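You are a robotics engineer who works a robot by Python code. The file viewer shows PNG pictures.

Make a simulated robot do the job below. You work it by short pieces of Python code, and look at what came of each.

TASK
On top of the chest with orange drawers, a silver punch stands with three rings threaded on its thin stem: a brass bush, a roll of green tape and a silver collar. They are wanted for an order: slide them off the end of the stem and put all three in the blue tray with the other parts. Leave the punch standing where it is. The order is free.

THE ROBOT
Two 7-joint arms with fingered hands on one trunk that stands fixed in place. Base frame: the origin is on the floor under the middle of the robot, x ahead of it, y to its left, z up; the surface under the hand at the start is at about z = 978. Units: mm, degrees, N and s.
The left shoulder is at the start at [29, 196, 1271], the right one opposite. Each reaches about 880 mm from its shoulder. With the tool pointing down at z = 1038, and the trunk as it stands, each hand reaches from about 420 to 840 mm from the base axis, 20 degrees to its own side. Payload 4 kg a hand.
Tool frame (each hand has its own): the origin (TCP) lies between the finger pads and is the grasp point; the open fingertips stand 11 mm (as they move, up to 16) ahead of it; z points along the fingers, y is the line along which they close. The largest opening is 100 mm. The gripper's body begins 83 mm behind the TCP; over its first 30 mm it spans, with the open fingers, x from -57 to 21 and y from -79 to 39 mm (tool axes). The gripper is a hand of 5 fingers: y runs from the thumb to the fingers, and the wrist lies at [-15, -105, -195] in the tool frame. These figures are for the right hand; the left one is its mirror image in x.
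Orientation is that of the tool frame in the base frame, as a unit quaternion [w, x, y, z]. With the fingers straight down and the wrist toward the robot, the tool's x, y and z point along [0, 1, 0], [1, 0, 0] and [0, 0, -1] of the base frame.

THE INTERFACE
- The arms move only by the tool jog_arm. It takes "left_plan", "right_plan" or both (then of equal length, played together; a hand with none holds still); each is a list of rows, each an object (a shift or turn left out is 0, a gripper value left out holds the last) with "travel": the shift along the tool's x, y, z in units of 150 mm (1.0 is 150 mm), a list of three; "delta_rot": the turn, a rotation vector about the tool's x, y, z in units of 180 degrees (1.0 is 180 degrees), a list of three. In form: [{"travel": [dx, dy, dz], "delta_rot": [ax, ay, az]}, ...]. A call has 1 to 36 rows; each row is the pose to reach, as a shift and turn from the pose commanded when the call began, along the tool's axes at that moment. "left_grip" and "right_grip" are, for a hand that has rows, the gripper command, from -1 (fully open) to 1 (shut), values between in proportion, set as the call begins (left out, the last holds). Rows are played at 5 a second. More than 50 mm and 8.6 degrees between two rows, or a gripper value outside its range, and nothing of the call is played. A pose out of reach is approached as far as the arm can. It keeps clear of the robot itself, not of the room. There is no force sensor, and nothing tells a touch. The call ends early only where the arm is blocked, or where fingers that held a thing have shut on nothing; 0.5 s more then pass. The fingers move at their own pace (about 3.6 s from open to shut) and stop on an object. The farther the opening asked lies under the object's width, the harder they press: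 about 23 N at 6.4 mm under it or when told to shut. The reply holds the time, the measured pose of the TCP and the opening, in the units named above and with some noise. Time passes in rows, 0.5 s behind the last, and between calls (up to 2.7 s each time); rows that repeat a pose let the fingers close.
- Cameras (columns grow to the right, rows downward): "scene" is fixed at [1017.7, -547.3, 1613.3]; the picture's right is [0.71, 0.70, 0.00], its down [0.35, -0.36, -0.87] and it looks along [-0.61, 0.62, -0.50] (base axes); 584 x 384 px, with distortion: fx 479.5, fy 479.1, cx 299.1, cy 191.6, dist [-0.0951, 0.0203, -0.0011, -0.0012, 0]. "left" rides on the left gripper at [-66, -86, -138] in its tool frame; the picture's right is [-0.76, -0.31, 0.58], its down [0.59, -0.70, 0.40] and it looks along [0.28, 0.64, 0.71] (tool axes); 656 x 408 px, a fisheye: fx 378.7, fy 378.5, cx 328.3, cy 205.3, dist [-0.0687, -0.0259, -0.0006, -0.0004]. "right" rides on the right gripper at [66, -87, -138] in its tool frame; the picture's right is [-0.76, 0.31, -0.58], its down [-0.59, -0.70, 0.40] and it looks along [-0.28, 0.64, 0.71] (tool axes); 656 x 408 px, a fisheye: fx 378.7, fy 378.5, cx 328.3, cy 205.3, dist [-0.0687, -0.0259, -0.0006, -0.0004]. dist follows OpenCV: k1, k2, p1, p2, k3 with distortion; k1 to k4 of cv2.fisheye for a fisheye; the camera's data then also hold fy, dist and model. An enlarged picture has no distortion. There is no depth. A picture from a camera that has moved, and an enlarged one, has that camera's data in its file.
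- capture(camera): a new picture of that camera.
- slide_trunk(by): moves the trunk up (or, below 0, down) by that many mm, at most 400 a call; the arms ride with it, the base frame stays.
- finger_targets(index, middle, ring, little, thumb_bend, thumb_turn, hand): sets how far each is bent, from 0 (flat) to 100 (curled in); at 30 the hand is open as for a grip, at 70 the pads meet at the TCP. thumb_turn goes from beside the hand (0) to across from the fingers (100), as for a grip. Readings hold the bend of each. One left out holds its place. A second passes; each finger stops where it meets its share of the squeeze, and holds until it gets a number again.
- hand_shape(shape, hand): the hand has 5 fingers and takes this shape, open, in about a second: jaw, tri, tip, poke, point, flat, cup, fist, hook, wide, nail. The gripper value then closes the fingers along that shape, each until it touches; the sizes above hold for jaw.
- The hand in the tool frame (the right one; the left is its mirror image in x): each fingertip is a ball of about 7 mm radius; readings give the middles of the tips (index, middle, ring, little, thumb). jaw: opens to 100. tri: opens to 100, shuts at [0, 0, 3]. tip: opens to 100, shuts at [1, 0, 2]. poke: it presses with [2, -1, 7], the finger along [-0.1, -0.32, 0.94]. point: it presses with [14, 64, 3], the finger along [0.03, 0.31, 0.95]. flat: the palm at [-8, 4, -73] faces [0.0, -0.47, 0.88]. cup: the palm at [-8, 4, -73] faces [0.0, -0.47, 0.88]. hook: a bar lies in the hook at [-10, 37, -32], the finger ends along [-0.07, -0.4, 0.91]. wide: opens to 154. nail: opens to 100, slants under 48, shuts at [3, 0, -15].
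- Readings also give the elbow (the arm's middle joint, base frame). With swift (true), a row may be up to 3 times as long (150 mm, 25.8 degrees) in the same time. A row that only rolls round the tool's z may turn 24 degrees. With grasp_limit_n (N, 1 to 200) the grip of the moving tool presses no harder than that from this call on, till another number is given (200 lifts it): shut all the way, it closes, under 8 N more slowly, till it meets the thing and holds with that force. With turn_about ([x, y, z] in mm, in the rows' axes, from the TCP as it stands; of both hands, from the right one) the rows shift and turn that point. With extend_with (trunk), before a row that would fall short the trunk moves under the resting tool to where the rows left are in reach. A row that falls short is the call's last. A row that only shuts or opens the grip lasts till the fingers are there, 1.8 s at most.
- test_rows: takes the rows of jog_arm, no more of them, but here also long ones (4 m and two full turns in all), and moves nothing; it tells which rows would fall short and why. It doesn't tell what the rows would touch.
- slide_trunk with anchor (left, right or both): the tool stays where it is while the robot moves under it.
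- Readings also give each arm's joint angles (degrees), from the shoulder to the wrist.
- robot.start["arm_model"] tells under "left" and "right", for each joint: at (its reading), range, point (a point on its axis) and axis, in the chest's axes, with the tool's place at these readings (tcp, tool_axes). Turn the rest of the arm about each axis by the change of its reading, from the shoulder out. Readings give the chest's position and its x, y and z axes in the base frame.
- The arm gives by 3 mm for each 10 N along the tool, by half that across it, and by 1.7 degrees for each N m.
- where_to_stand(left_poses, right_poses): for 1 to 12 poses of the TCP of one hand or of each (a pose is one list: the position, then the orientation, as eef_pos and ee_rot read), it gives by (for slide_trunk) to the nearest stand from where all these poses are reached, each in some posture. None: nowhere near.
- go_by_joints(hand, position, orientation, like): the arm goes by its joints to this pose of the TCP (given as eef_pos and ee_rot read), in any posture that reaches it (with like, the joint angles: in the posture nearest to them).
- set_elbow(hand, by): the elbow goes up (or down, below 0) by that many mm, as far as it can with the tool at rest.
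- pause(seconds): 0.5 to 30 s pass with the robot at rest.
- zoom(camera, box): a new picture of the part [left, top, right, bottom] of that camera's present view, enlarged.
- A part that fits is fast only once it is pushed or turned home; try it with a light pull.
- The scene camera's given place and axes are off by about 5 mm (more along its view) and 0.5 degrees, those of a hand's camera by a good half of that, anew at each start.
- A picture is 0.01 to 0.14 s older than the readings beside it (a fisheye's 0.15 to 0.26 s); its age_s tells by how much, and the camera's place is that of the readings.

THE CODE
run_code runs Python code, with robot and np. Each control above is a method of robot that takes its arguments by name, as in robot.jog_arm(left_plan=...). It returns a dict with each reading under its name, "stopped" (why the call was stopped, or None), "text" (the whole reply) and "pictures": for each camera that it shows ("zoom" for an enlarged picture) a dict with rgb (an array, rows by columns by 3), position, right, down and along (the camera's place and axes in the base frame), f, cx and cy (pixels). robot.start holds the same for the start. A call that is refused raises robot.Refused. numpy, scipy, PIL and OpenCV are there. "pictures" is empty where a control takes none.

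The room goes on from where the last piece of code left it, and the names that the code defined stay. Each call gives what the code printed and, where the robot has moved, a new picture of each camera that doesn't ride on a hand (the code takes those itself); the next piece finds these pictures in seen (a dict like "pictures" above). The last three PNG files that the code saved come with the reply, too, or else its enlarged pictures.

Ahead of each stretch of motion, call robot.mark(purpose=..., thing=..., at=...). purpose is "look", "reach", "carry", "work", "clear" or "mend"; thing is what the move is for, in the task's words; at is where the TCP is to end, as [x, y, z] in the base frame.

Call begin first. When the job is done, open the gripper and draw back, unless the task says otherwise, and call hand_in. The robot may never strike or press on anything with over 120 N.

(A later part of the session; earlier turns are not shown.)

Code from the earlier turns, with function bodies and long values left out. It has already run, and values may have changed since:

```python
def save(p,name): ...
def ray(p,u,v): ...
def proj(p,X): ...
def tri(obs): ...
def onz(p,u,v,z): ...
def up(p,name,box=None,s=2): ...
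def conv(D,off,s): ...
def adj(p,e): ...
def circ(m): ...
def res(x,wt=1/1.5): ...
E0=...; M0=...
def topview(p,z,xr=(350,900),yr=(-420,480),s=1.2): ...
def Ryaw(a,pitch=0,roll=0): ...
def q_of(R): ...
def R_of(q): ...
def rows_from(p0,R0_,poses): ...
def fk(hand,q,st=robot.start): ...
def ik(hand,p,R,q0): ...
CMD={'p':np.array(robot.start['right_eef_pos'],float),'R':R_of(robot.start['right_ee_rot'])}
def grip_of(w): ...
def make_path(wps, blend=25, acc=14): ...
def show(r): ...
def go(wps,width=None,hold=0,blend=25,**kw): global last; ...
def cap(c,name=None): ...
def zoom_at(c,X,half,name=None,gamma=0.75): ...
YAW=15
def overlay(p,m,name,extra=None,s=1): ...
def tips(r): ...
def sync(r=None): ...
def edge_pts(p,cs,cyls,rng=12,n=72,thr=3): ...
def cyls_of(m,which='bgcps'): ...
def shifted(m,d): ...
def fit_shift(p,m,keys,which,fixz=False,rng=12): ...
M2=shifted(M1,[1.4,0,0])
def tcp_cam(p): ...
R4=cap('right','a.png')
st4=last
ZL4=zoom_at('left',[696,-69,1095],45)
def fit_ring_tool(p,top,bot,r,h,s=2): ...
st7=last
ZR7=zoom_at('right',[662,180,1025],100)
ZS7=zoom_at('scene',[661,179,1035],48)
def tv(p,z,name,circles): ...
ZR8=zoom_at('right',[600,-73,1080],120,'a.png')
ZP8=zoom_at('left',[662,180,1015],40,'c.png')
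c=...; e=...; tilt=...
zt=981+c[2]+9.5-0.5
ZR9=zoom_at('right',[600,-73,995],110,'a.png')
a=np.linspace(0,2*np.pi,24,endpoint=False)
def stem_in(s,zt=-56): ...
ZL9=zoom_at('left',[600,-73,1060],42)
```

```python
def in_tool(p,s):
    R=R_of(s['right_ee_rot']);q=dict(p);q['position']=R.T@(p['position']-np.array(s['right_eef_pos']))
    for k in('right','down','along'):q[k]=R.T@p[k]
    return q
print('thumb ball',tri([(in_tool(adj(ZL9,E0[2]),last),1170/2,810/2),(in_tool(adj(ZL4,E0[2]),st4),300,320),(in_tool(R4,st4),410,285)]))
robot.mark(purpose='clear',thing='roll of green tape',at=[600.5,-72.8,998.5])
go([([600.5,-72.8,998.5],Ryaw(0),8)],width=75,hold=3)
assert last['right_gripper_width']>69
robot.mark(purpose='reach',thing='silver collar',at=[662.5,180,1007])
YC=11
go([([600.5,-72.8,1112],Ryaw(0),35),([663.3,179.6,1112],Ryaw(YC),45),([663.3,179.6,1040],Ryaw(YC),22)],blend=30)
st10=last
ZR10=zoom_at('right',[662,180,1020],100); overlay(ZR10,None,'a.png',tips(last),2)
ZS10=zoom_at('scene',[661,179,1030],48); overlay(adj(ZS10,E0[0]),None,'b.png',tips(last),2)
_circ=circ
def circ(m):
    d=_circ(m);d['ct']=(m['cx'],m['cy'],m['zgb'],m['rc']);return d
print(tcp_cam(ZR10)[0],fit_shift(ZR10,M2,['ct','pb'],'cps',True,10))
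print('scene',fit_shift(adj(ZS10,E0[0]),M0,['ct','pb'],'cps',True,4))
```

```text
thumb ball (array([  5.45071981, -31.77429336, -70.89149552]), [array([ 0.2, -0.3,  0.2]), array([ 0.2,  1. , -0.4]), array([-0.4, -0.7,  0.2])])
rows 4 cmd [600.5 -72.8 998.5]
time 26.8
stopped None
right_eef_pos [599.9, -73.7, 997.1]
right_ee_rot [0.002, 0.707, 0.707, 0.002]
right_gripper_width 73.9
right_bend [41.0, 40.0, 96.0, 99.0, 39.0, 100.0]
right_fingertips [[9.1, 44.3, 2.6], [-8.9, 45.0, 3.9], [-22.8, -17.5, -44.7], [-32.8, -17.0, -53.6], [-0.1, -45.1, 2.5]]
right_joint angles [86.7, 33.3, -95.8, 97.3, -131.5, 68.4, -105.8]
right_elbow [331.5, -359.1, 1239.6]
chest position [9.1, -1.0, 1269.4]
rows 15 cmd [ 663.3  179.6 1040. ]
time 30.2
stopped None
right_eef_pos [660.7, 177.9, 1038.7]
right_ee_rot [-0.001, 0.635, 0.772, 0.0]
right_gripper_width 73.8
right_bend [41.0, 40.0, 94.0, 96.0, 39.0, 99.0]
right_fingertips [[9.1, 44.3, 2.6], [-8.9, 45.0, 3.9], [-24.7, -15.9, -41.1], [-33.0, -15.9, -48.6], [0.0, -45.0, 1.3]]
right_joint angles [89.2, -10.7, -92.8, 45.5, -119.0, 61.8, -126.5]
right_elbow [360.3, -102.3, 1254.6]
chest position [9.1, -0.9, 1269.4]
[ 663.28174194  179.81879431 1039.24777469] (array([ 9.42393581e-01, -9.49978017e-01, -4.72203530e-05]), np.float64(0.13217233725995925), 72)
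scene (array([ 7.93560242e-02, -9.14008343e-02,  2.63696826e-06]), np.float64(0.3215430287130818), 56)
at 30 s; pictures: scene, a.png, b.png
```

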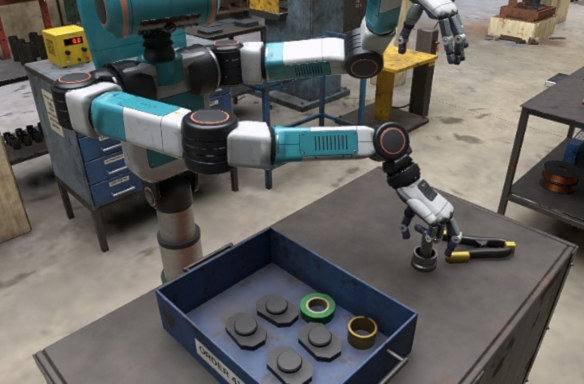

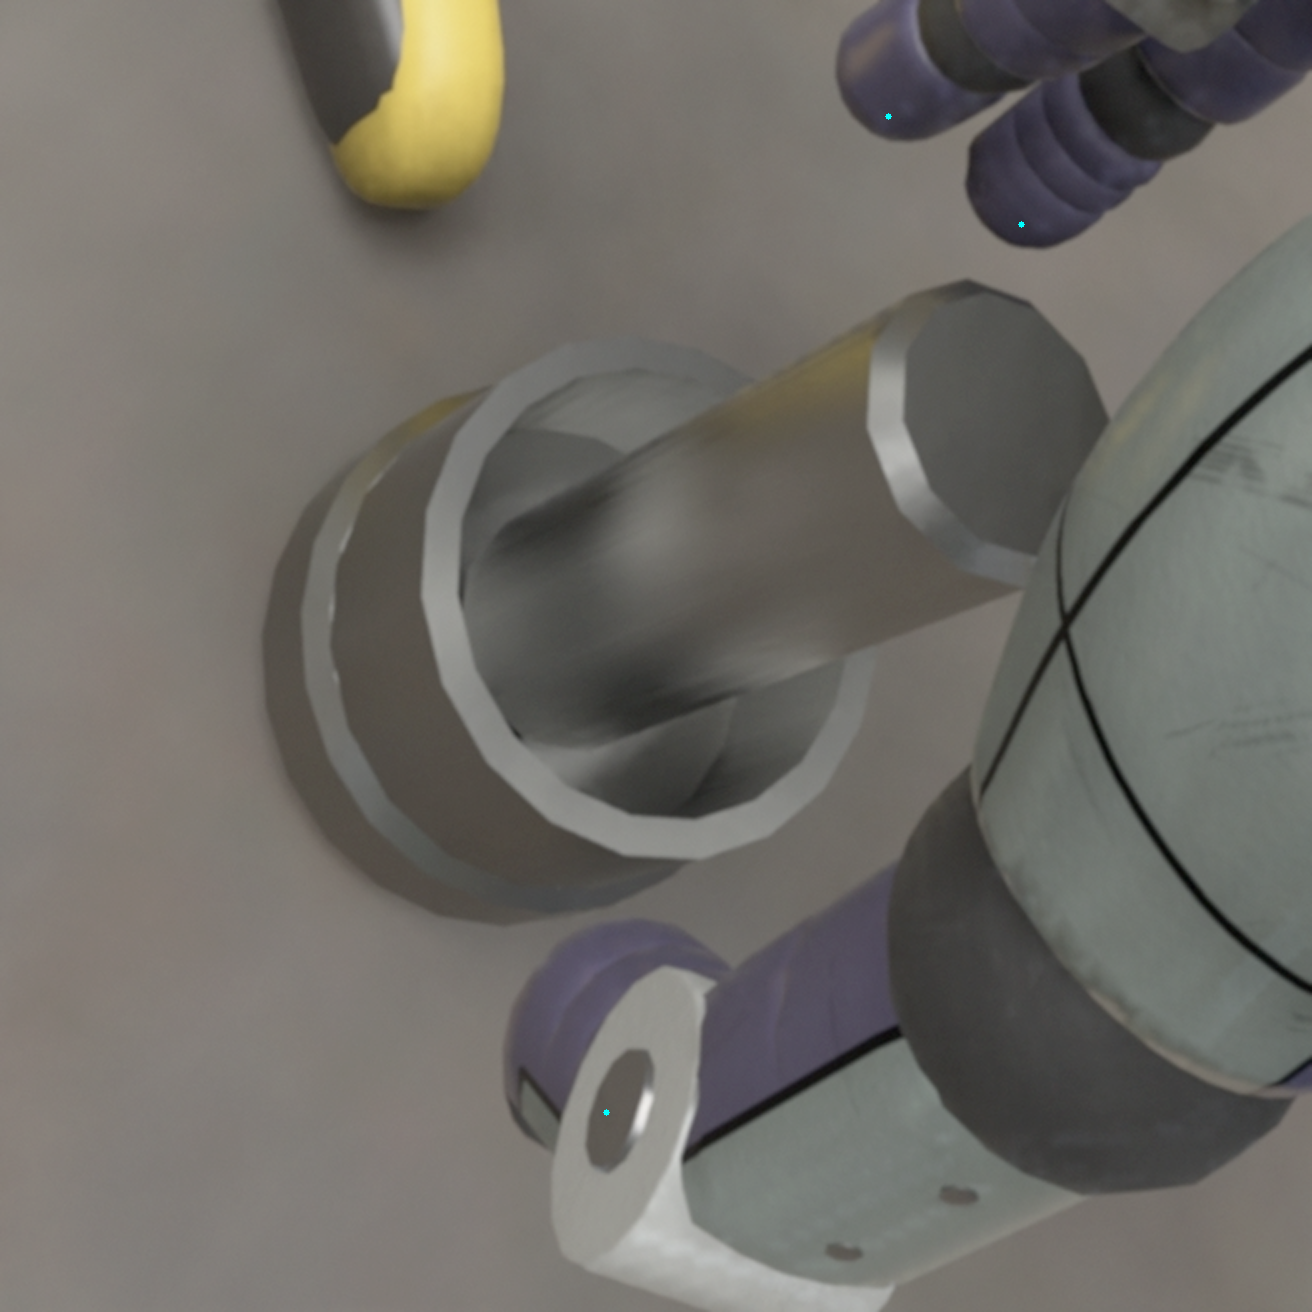

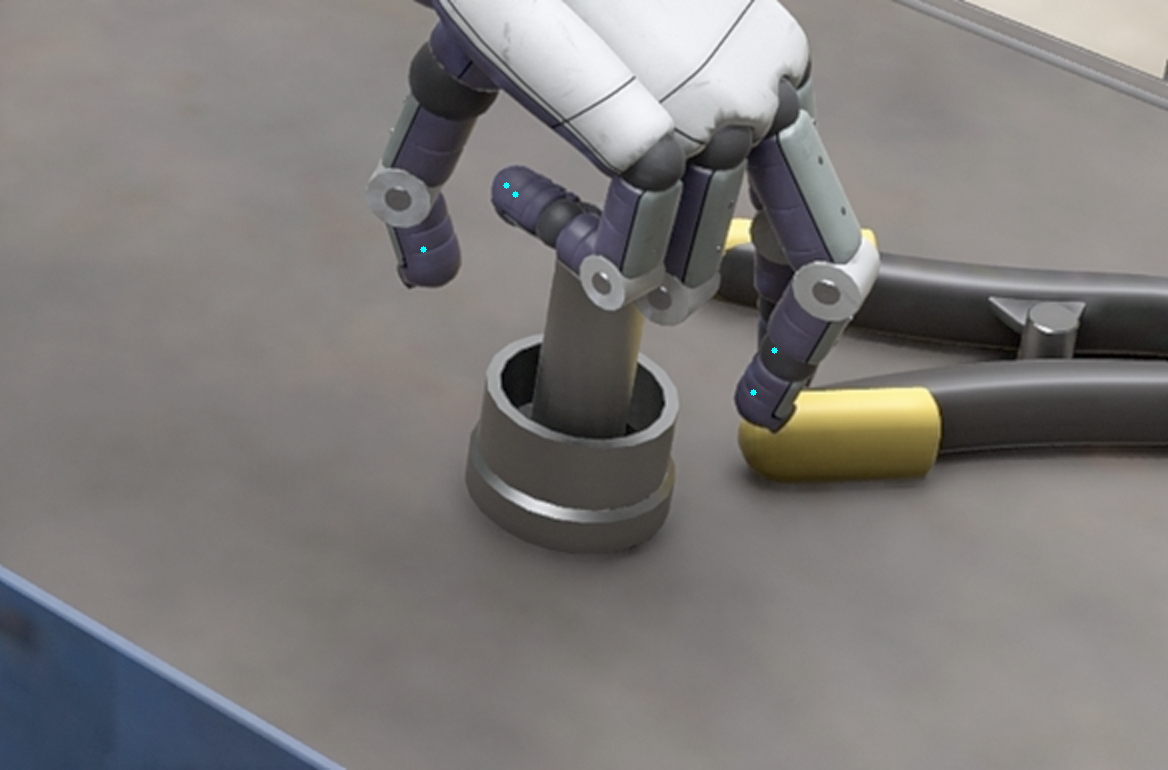

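```python
go([([663.3,179.2,1007.3],Ryaw(YC),14)])
go([],width=0,hold=1,grasp_limit_n=8)
st11=last
ZR11=zoom_at('right',[662,180,1008],100); overlay(ZR11,None,'a.png',None,1)
ZS11=zoom_at('scene',[661,179,1020],40); overlay(adj(ZS11,E0[0]),None,'b.png',None,2)
print(tcp_cam(ZR11)[0])
print('scene base',fit_shift(adj(ZS11,E0[0]),M0,['pb','pc'],'cps',True,4))
```

```text
rows 4 cmd [ 663.3  179.2 1007.3]
time 31.4
stopped None
right_eef_pos [662.2, 178.9, 1009.7]
right_ee_rot [-0.002, 0.635, 0.772, 0.001]
right_gripper_width 73.8
right_bend [41.0, 40.0, 94.0, 96.0, 39.0, 99.0]
right_fingertips [[9.1, 44.3, 2.6], [-8.9, 45.0, 3.9], [-24.7, -15.9, -41.1], [-33.0, -15.9, -48.6], [0.0, -45.0, 1.3]]
right_joint angles [86.7, -11.1, -94.4, 44.4, -120.4, 59.3, -125.7]
right_elbow [360.0, -96.7, 1238.9]
chest position [9.1, -1.1, 1269.4]
rows 1 cmd [ 663.3  179.2 1007.3]
time 33.7
stopped None
right_eef_pos [662.2, 179.1, 1009.6]
right_ee_rot [-0.002, 0.635, 0.772, 0.001]
right_gripper_width 38.4
right_bend [56.0, 57.0, 97.0, 100.0, 53.0, 100.0]
right_fingertips [[8.6, 23.6, 3.7], [-8.5, 23.3, 2.7], [-22.6, -17.7, -46.1], [-31.0, -16.7, -56.2], [0.2, -33.4, 2.2]]
right_joint angles [86.7, -11.1, -94.4, 44.4, -120.4, 59.3, -125.7]
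right_elbow [360.0, -96.7, 1238.9]
chest position [9.2, -0.9, 1269.4]
[ 662.65190508  179.59457217 1008.89169736]
scene base (array([-1.42636901e-01,  3.75085332e-02,  2.26346677e-07]), np.float64(0.1868075651762311), 63)
at 34 s; pictures: scene, a.png, b.png
```

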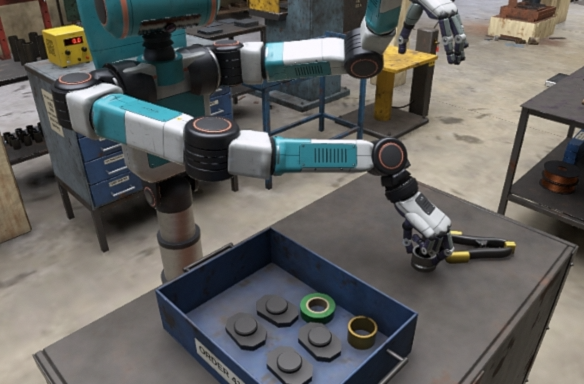

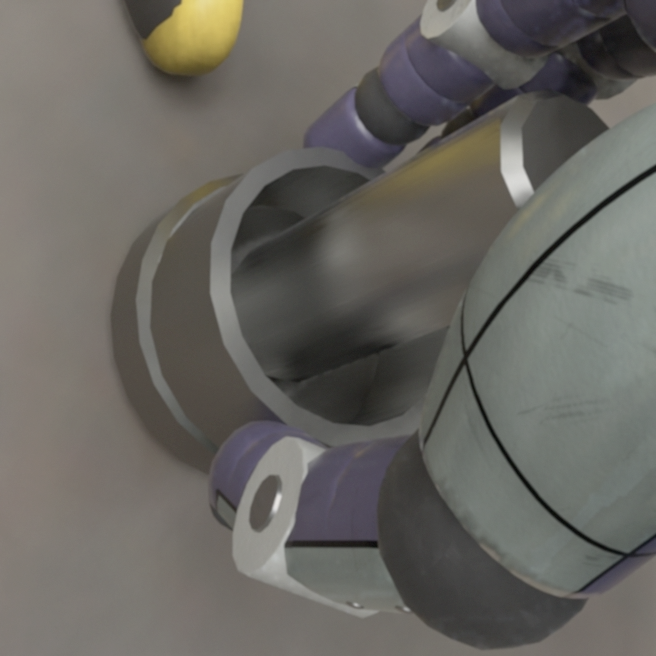

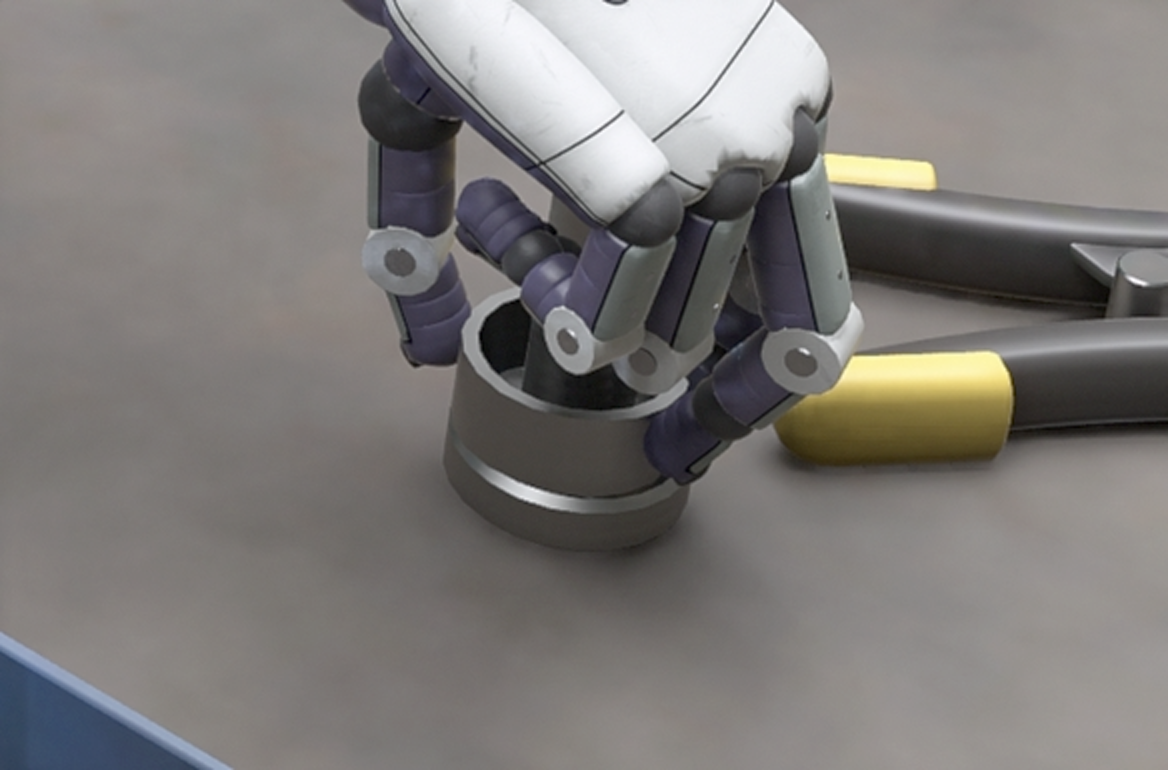

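```python
robot.mark(purpose='carry',thing='silver collar',at=[512,-69,999])
c=CMD['p'].copy()
go([([c[0],c[1],1088],Ryaw(YC),13),([c[0],c[1],1118],Ryaw(YC),30),([512,-69,1118],Ryaw(0),45),([512,-69,1094],Ryaw(0),25)])
st12=last
ZR12=zoom_at('right',[512,-69,1080],120,'a.png')
ZS12=zoom_at('scene',[512,-69,1080],50,'b.png')
ZP12=zoom_at('scene',[662,180,1015],40,'c.png')
print(tcp_cam(ZR12)[0])
print('scene base',fit_shift(adj(ZP12,E0[0]),M0,['pb','st'],'ps',True,4))
```

```text
rows 17 cmd [ 512.  -69. 1094.]
time 38.3
stopped None
right_eef_pos [512.1, -70.3, 1093.3]
right_ee_rot [0.002, 0.706, 0.709, 0.0]
right_gripper_width 37.8
right_bend [56.0, 57.0, 100.0, 100.0, 53.0, 100.0]
right_fingertips [[8.6, 23.6, 3.7], [-9.1, 22.8, 3.9], [-23.1, -19.6, -54.1], [-31.9, -17.5, -61.7], [0.2, -33.4, 2.2]]
right_joint angles [95.6, 39.2, -91.4, 117.8, -123.5, 82.7, -99.1]
right_elbow [314.7, -389.2, 1288.4]
chest position [9.0, -1.0, 1269.5]
[ 512.68439296  -70.09489314 1091.15714971]
scene base (array([ 2.93214241e-01, -3.47995740e-01,  3.07683851e-06]), np.float64(0.31862298724272176), 88)
at 38 s; pictures: scene, a.png, b.png, c.png
```

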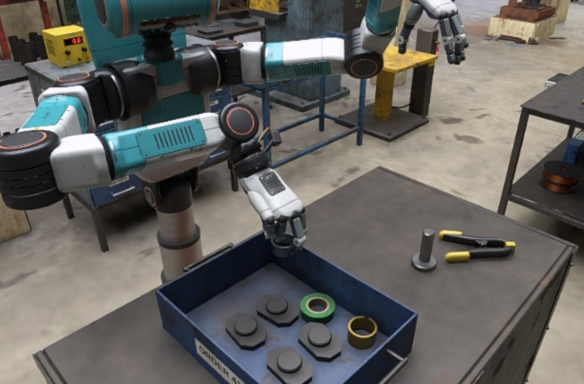

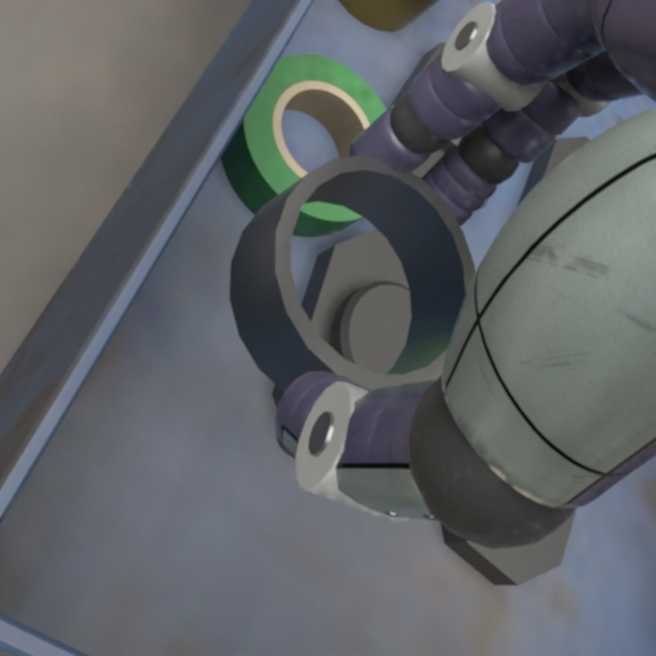

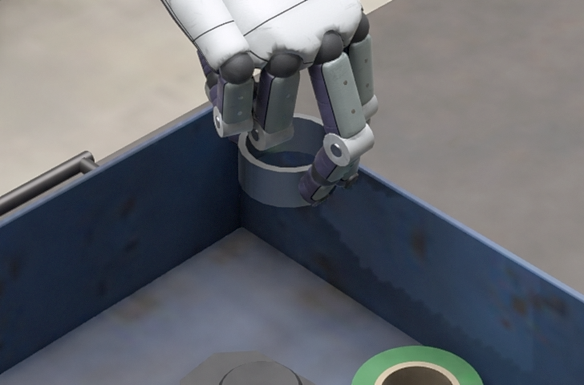

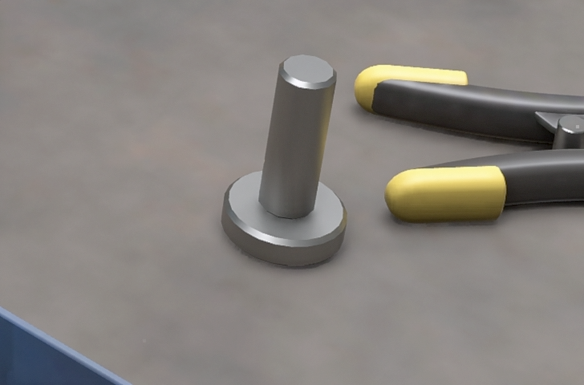

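```python
c,tilt,e=fit_ring_tool(ZR12,[(274,270),(276,228),(289,193),(313,168),(345,156),(382,161),(418,179),(447,208),(466,245),(285,310),(308,347),(340,375)],[(243,229),(231,260),(230,298),(240,336),(260,369)],24,20,s=1)
print(c,tilt,e)
assert abs(c[0])<4 and abs(c[1])<5 and np.abs(tilt).max()<8 and 5<c[2]<12
go([([513,-68.5,1016],Ryaw(0),30),([513,-68.5,999.5],Ryaw(0),8)])
ZR13=zoom_at('right',[512,-69,995],110,'a.png')
ZS13=zoom_at('scene',[512,-69,1020],50,'b.png')
print(tcp_cam(ZR13)[0])
```

```text
[0.4 0.4 9.5] [ 0.2 -1.7] 0.25
rows 7 cmd [513.  -68.5 999.5]
time 41.0
stopped None
right_eef_pos [511.2, -69.2, 999.4]
right_ee_rot [0.003, 0.706, 0.708, 0.001]
right_gripper_width 37.8
right_bend [56.0, 57.0, 100.0, 100.0, 53.0, 100.0]
right_fingertips [[8.6, 23.6, 3.7], [-9.0, 23.8, 3.4], [-23.1, -19.6, -54.1], [-31.9, -17.5, -61.7], [0.2, -33.4, 2.2]]
right_joint angles [86.4, 38.5, -97.1, 116.7, -136.0, 77.5, -94.4]
right_elbow [313.7, -384.7, 1236.4]
chest position [9.0, -1.0, 1269.5]
[512.13546941 -68.68495971 998.41008719]
at 41 s; pictures: scene, a.png, b.png
```

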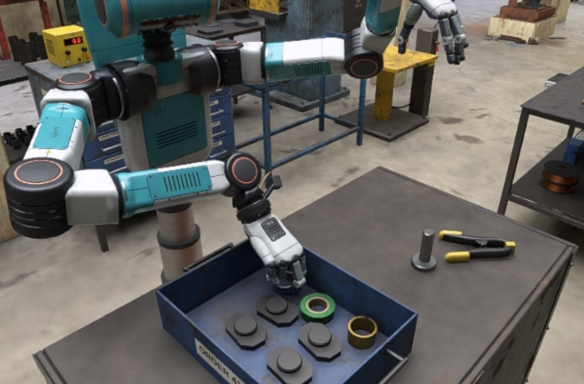

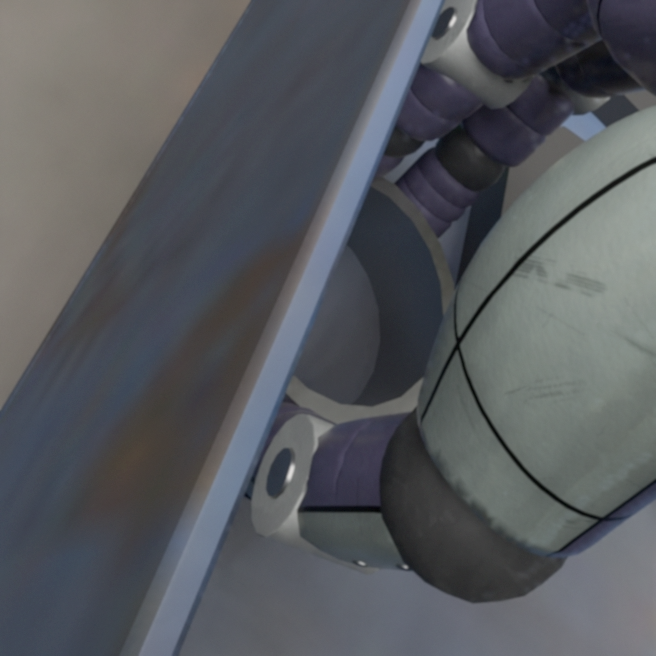

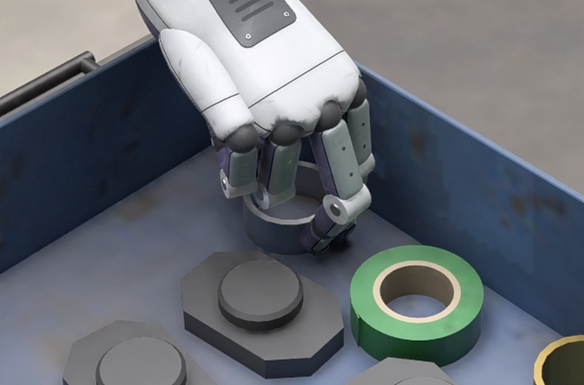

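```python
robot.mark(purpose='clear',thing='silver collar',at=[495,-120,1230])
go([],width=66,hold=1)
assert last['right_gripper_width']>58
go([([513,-68.5,1095],Ryaw(0),35)])
go([([495,-120,1230],Ryaw(0),45)],width=100)
ZF1=zoom_at('scene',[600,-130,990],95,'a.png')
ZF2=zoom_at('scene',[690,240,1000],60,'b.png')
RF=cap('right','c.png')
print('punch shift',fit_shift(adj(ZF2,E0[0]),M0,['pb','st'],'ps',True,4))
```

```text
rows 1 cmd [513.  -68.5 999.5]
time 42.7
stopped None
right_eef_pos [510.9, -68.8, 998.9]
right_ee_rot [0.003, 0.706, 0.709, 0.001]
right_gripper_width 67.8
right_bend [43.0, 44.0, 95.0, 97.0, 43.0, 100.0]
right_fingertips [[8.0, 40.1, 4.0], [-8.8, 40.4, 3.9], [-23.6, -16.6, -41.3], [-33.6, -17.8, -49.7], [-1.2, -41.7, 2.8]]
right_joint angles [86.4, 38.5, -97.1, 116.7, -136.0, 77.5, -94.4]
right_elbow [313.7, -384.7, 1236.4]
chest position [9.0, -1.0, 1269.5]
rows 6 cmd [ 513.   -68.5 1095. ]
time 44.3
stopped None
right_eef_pos [510.2, -68.1, 1095.9]
right_ee_rot [0.003, 0.706, 0.708, 0.001]
right_gripper_width 67.1
right_bend [43.0, 44.0, 94.0, 96.0, 44.0, 100.0]
right_fingertips [[8.0, 40.1, 4.0], [-8.8, 40.4, 3.9], [-23.9, -17.4, -41.3], [-34.3, -15.9, -49.6], [0.2, -39.9, 2.4]]
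right_joint angles [95.3, 39.0, -90.5, 117.9, -123.4, 83.5, -99.2]
right_elbow [312.1, -388.3, 1285.6]
chest position [9.1, -0.9, 1269.5]
rows 7 cmd [ 495. -120. 1230.]
time 46.1
stopped None
right_eef_pos [490.8, -120.6, 1227.7]
right_ee_rot [0.003, 0.706, 0.709, 0.001]
right_gripper_width 99.7
right_bend [30.0, 30.0, 94.0, 96.0, 27.0, 98.0]
right_fingertips [[9.1, 54.8, -0.2], [-8.1, 57.0, 4.4], [-23.9, -17.4, -41.3], [-34.3, -15.9, -49.6], [-0.2, -58.2, 2.9]]
right_joint angles [107.3, 46.5, -80.5, 118.1, -106.0, 91.2, -110.0]
right_elbow [276.4, -423.4, 1343.6]
chest position [9.1, -0.9, 1269.4]
punch shift (array([ 4.10117166e-02, -2.98707303e-01, -1.06395755e-05]), np.float64(0.4347203712691625), 104)
at 46 s; pictures: scene, a.png, b.png, c.png
```

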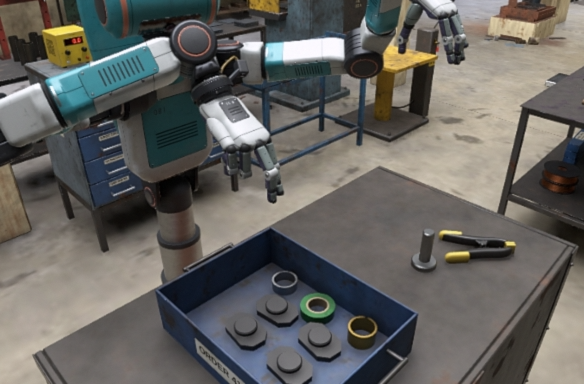

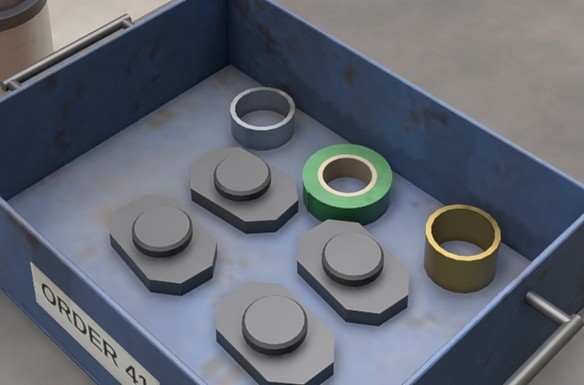

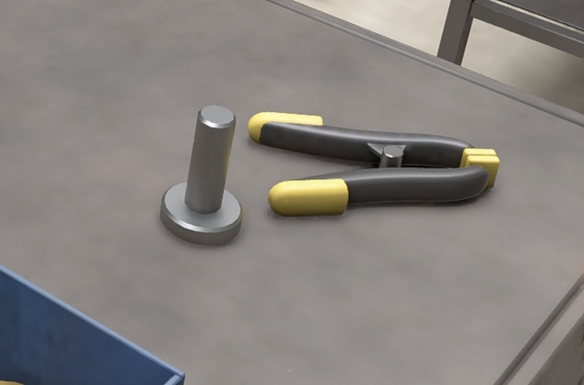

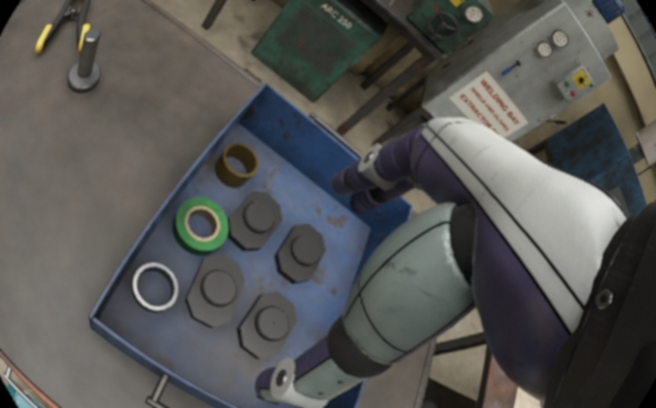

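Request:
hand_in()

```text
Handed in.
```

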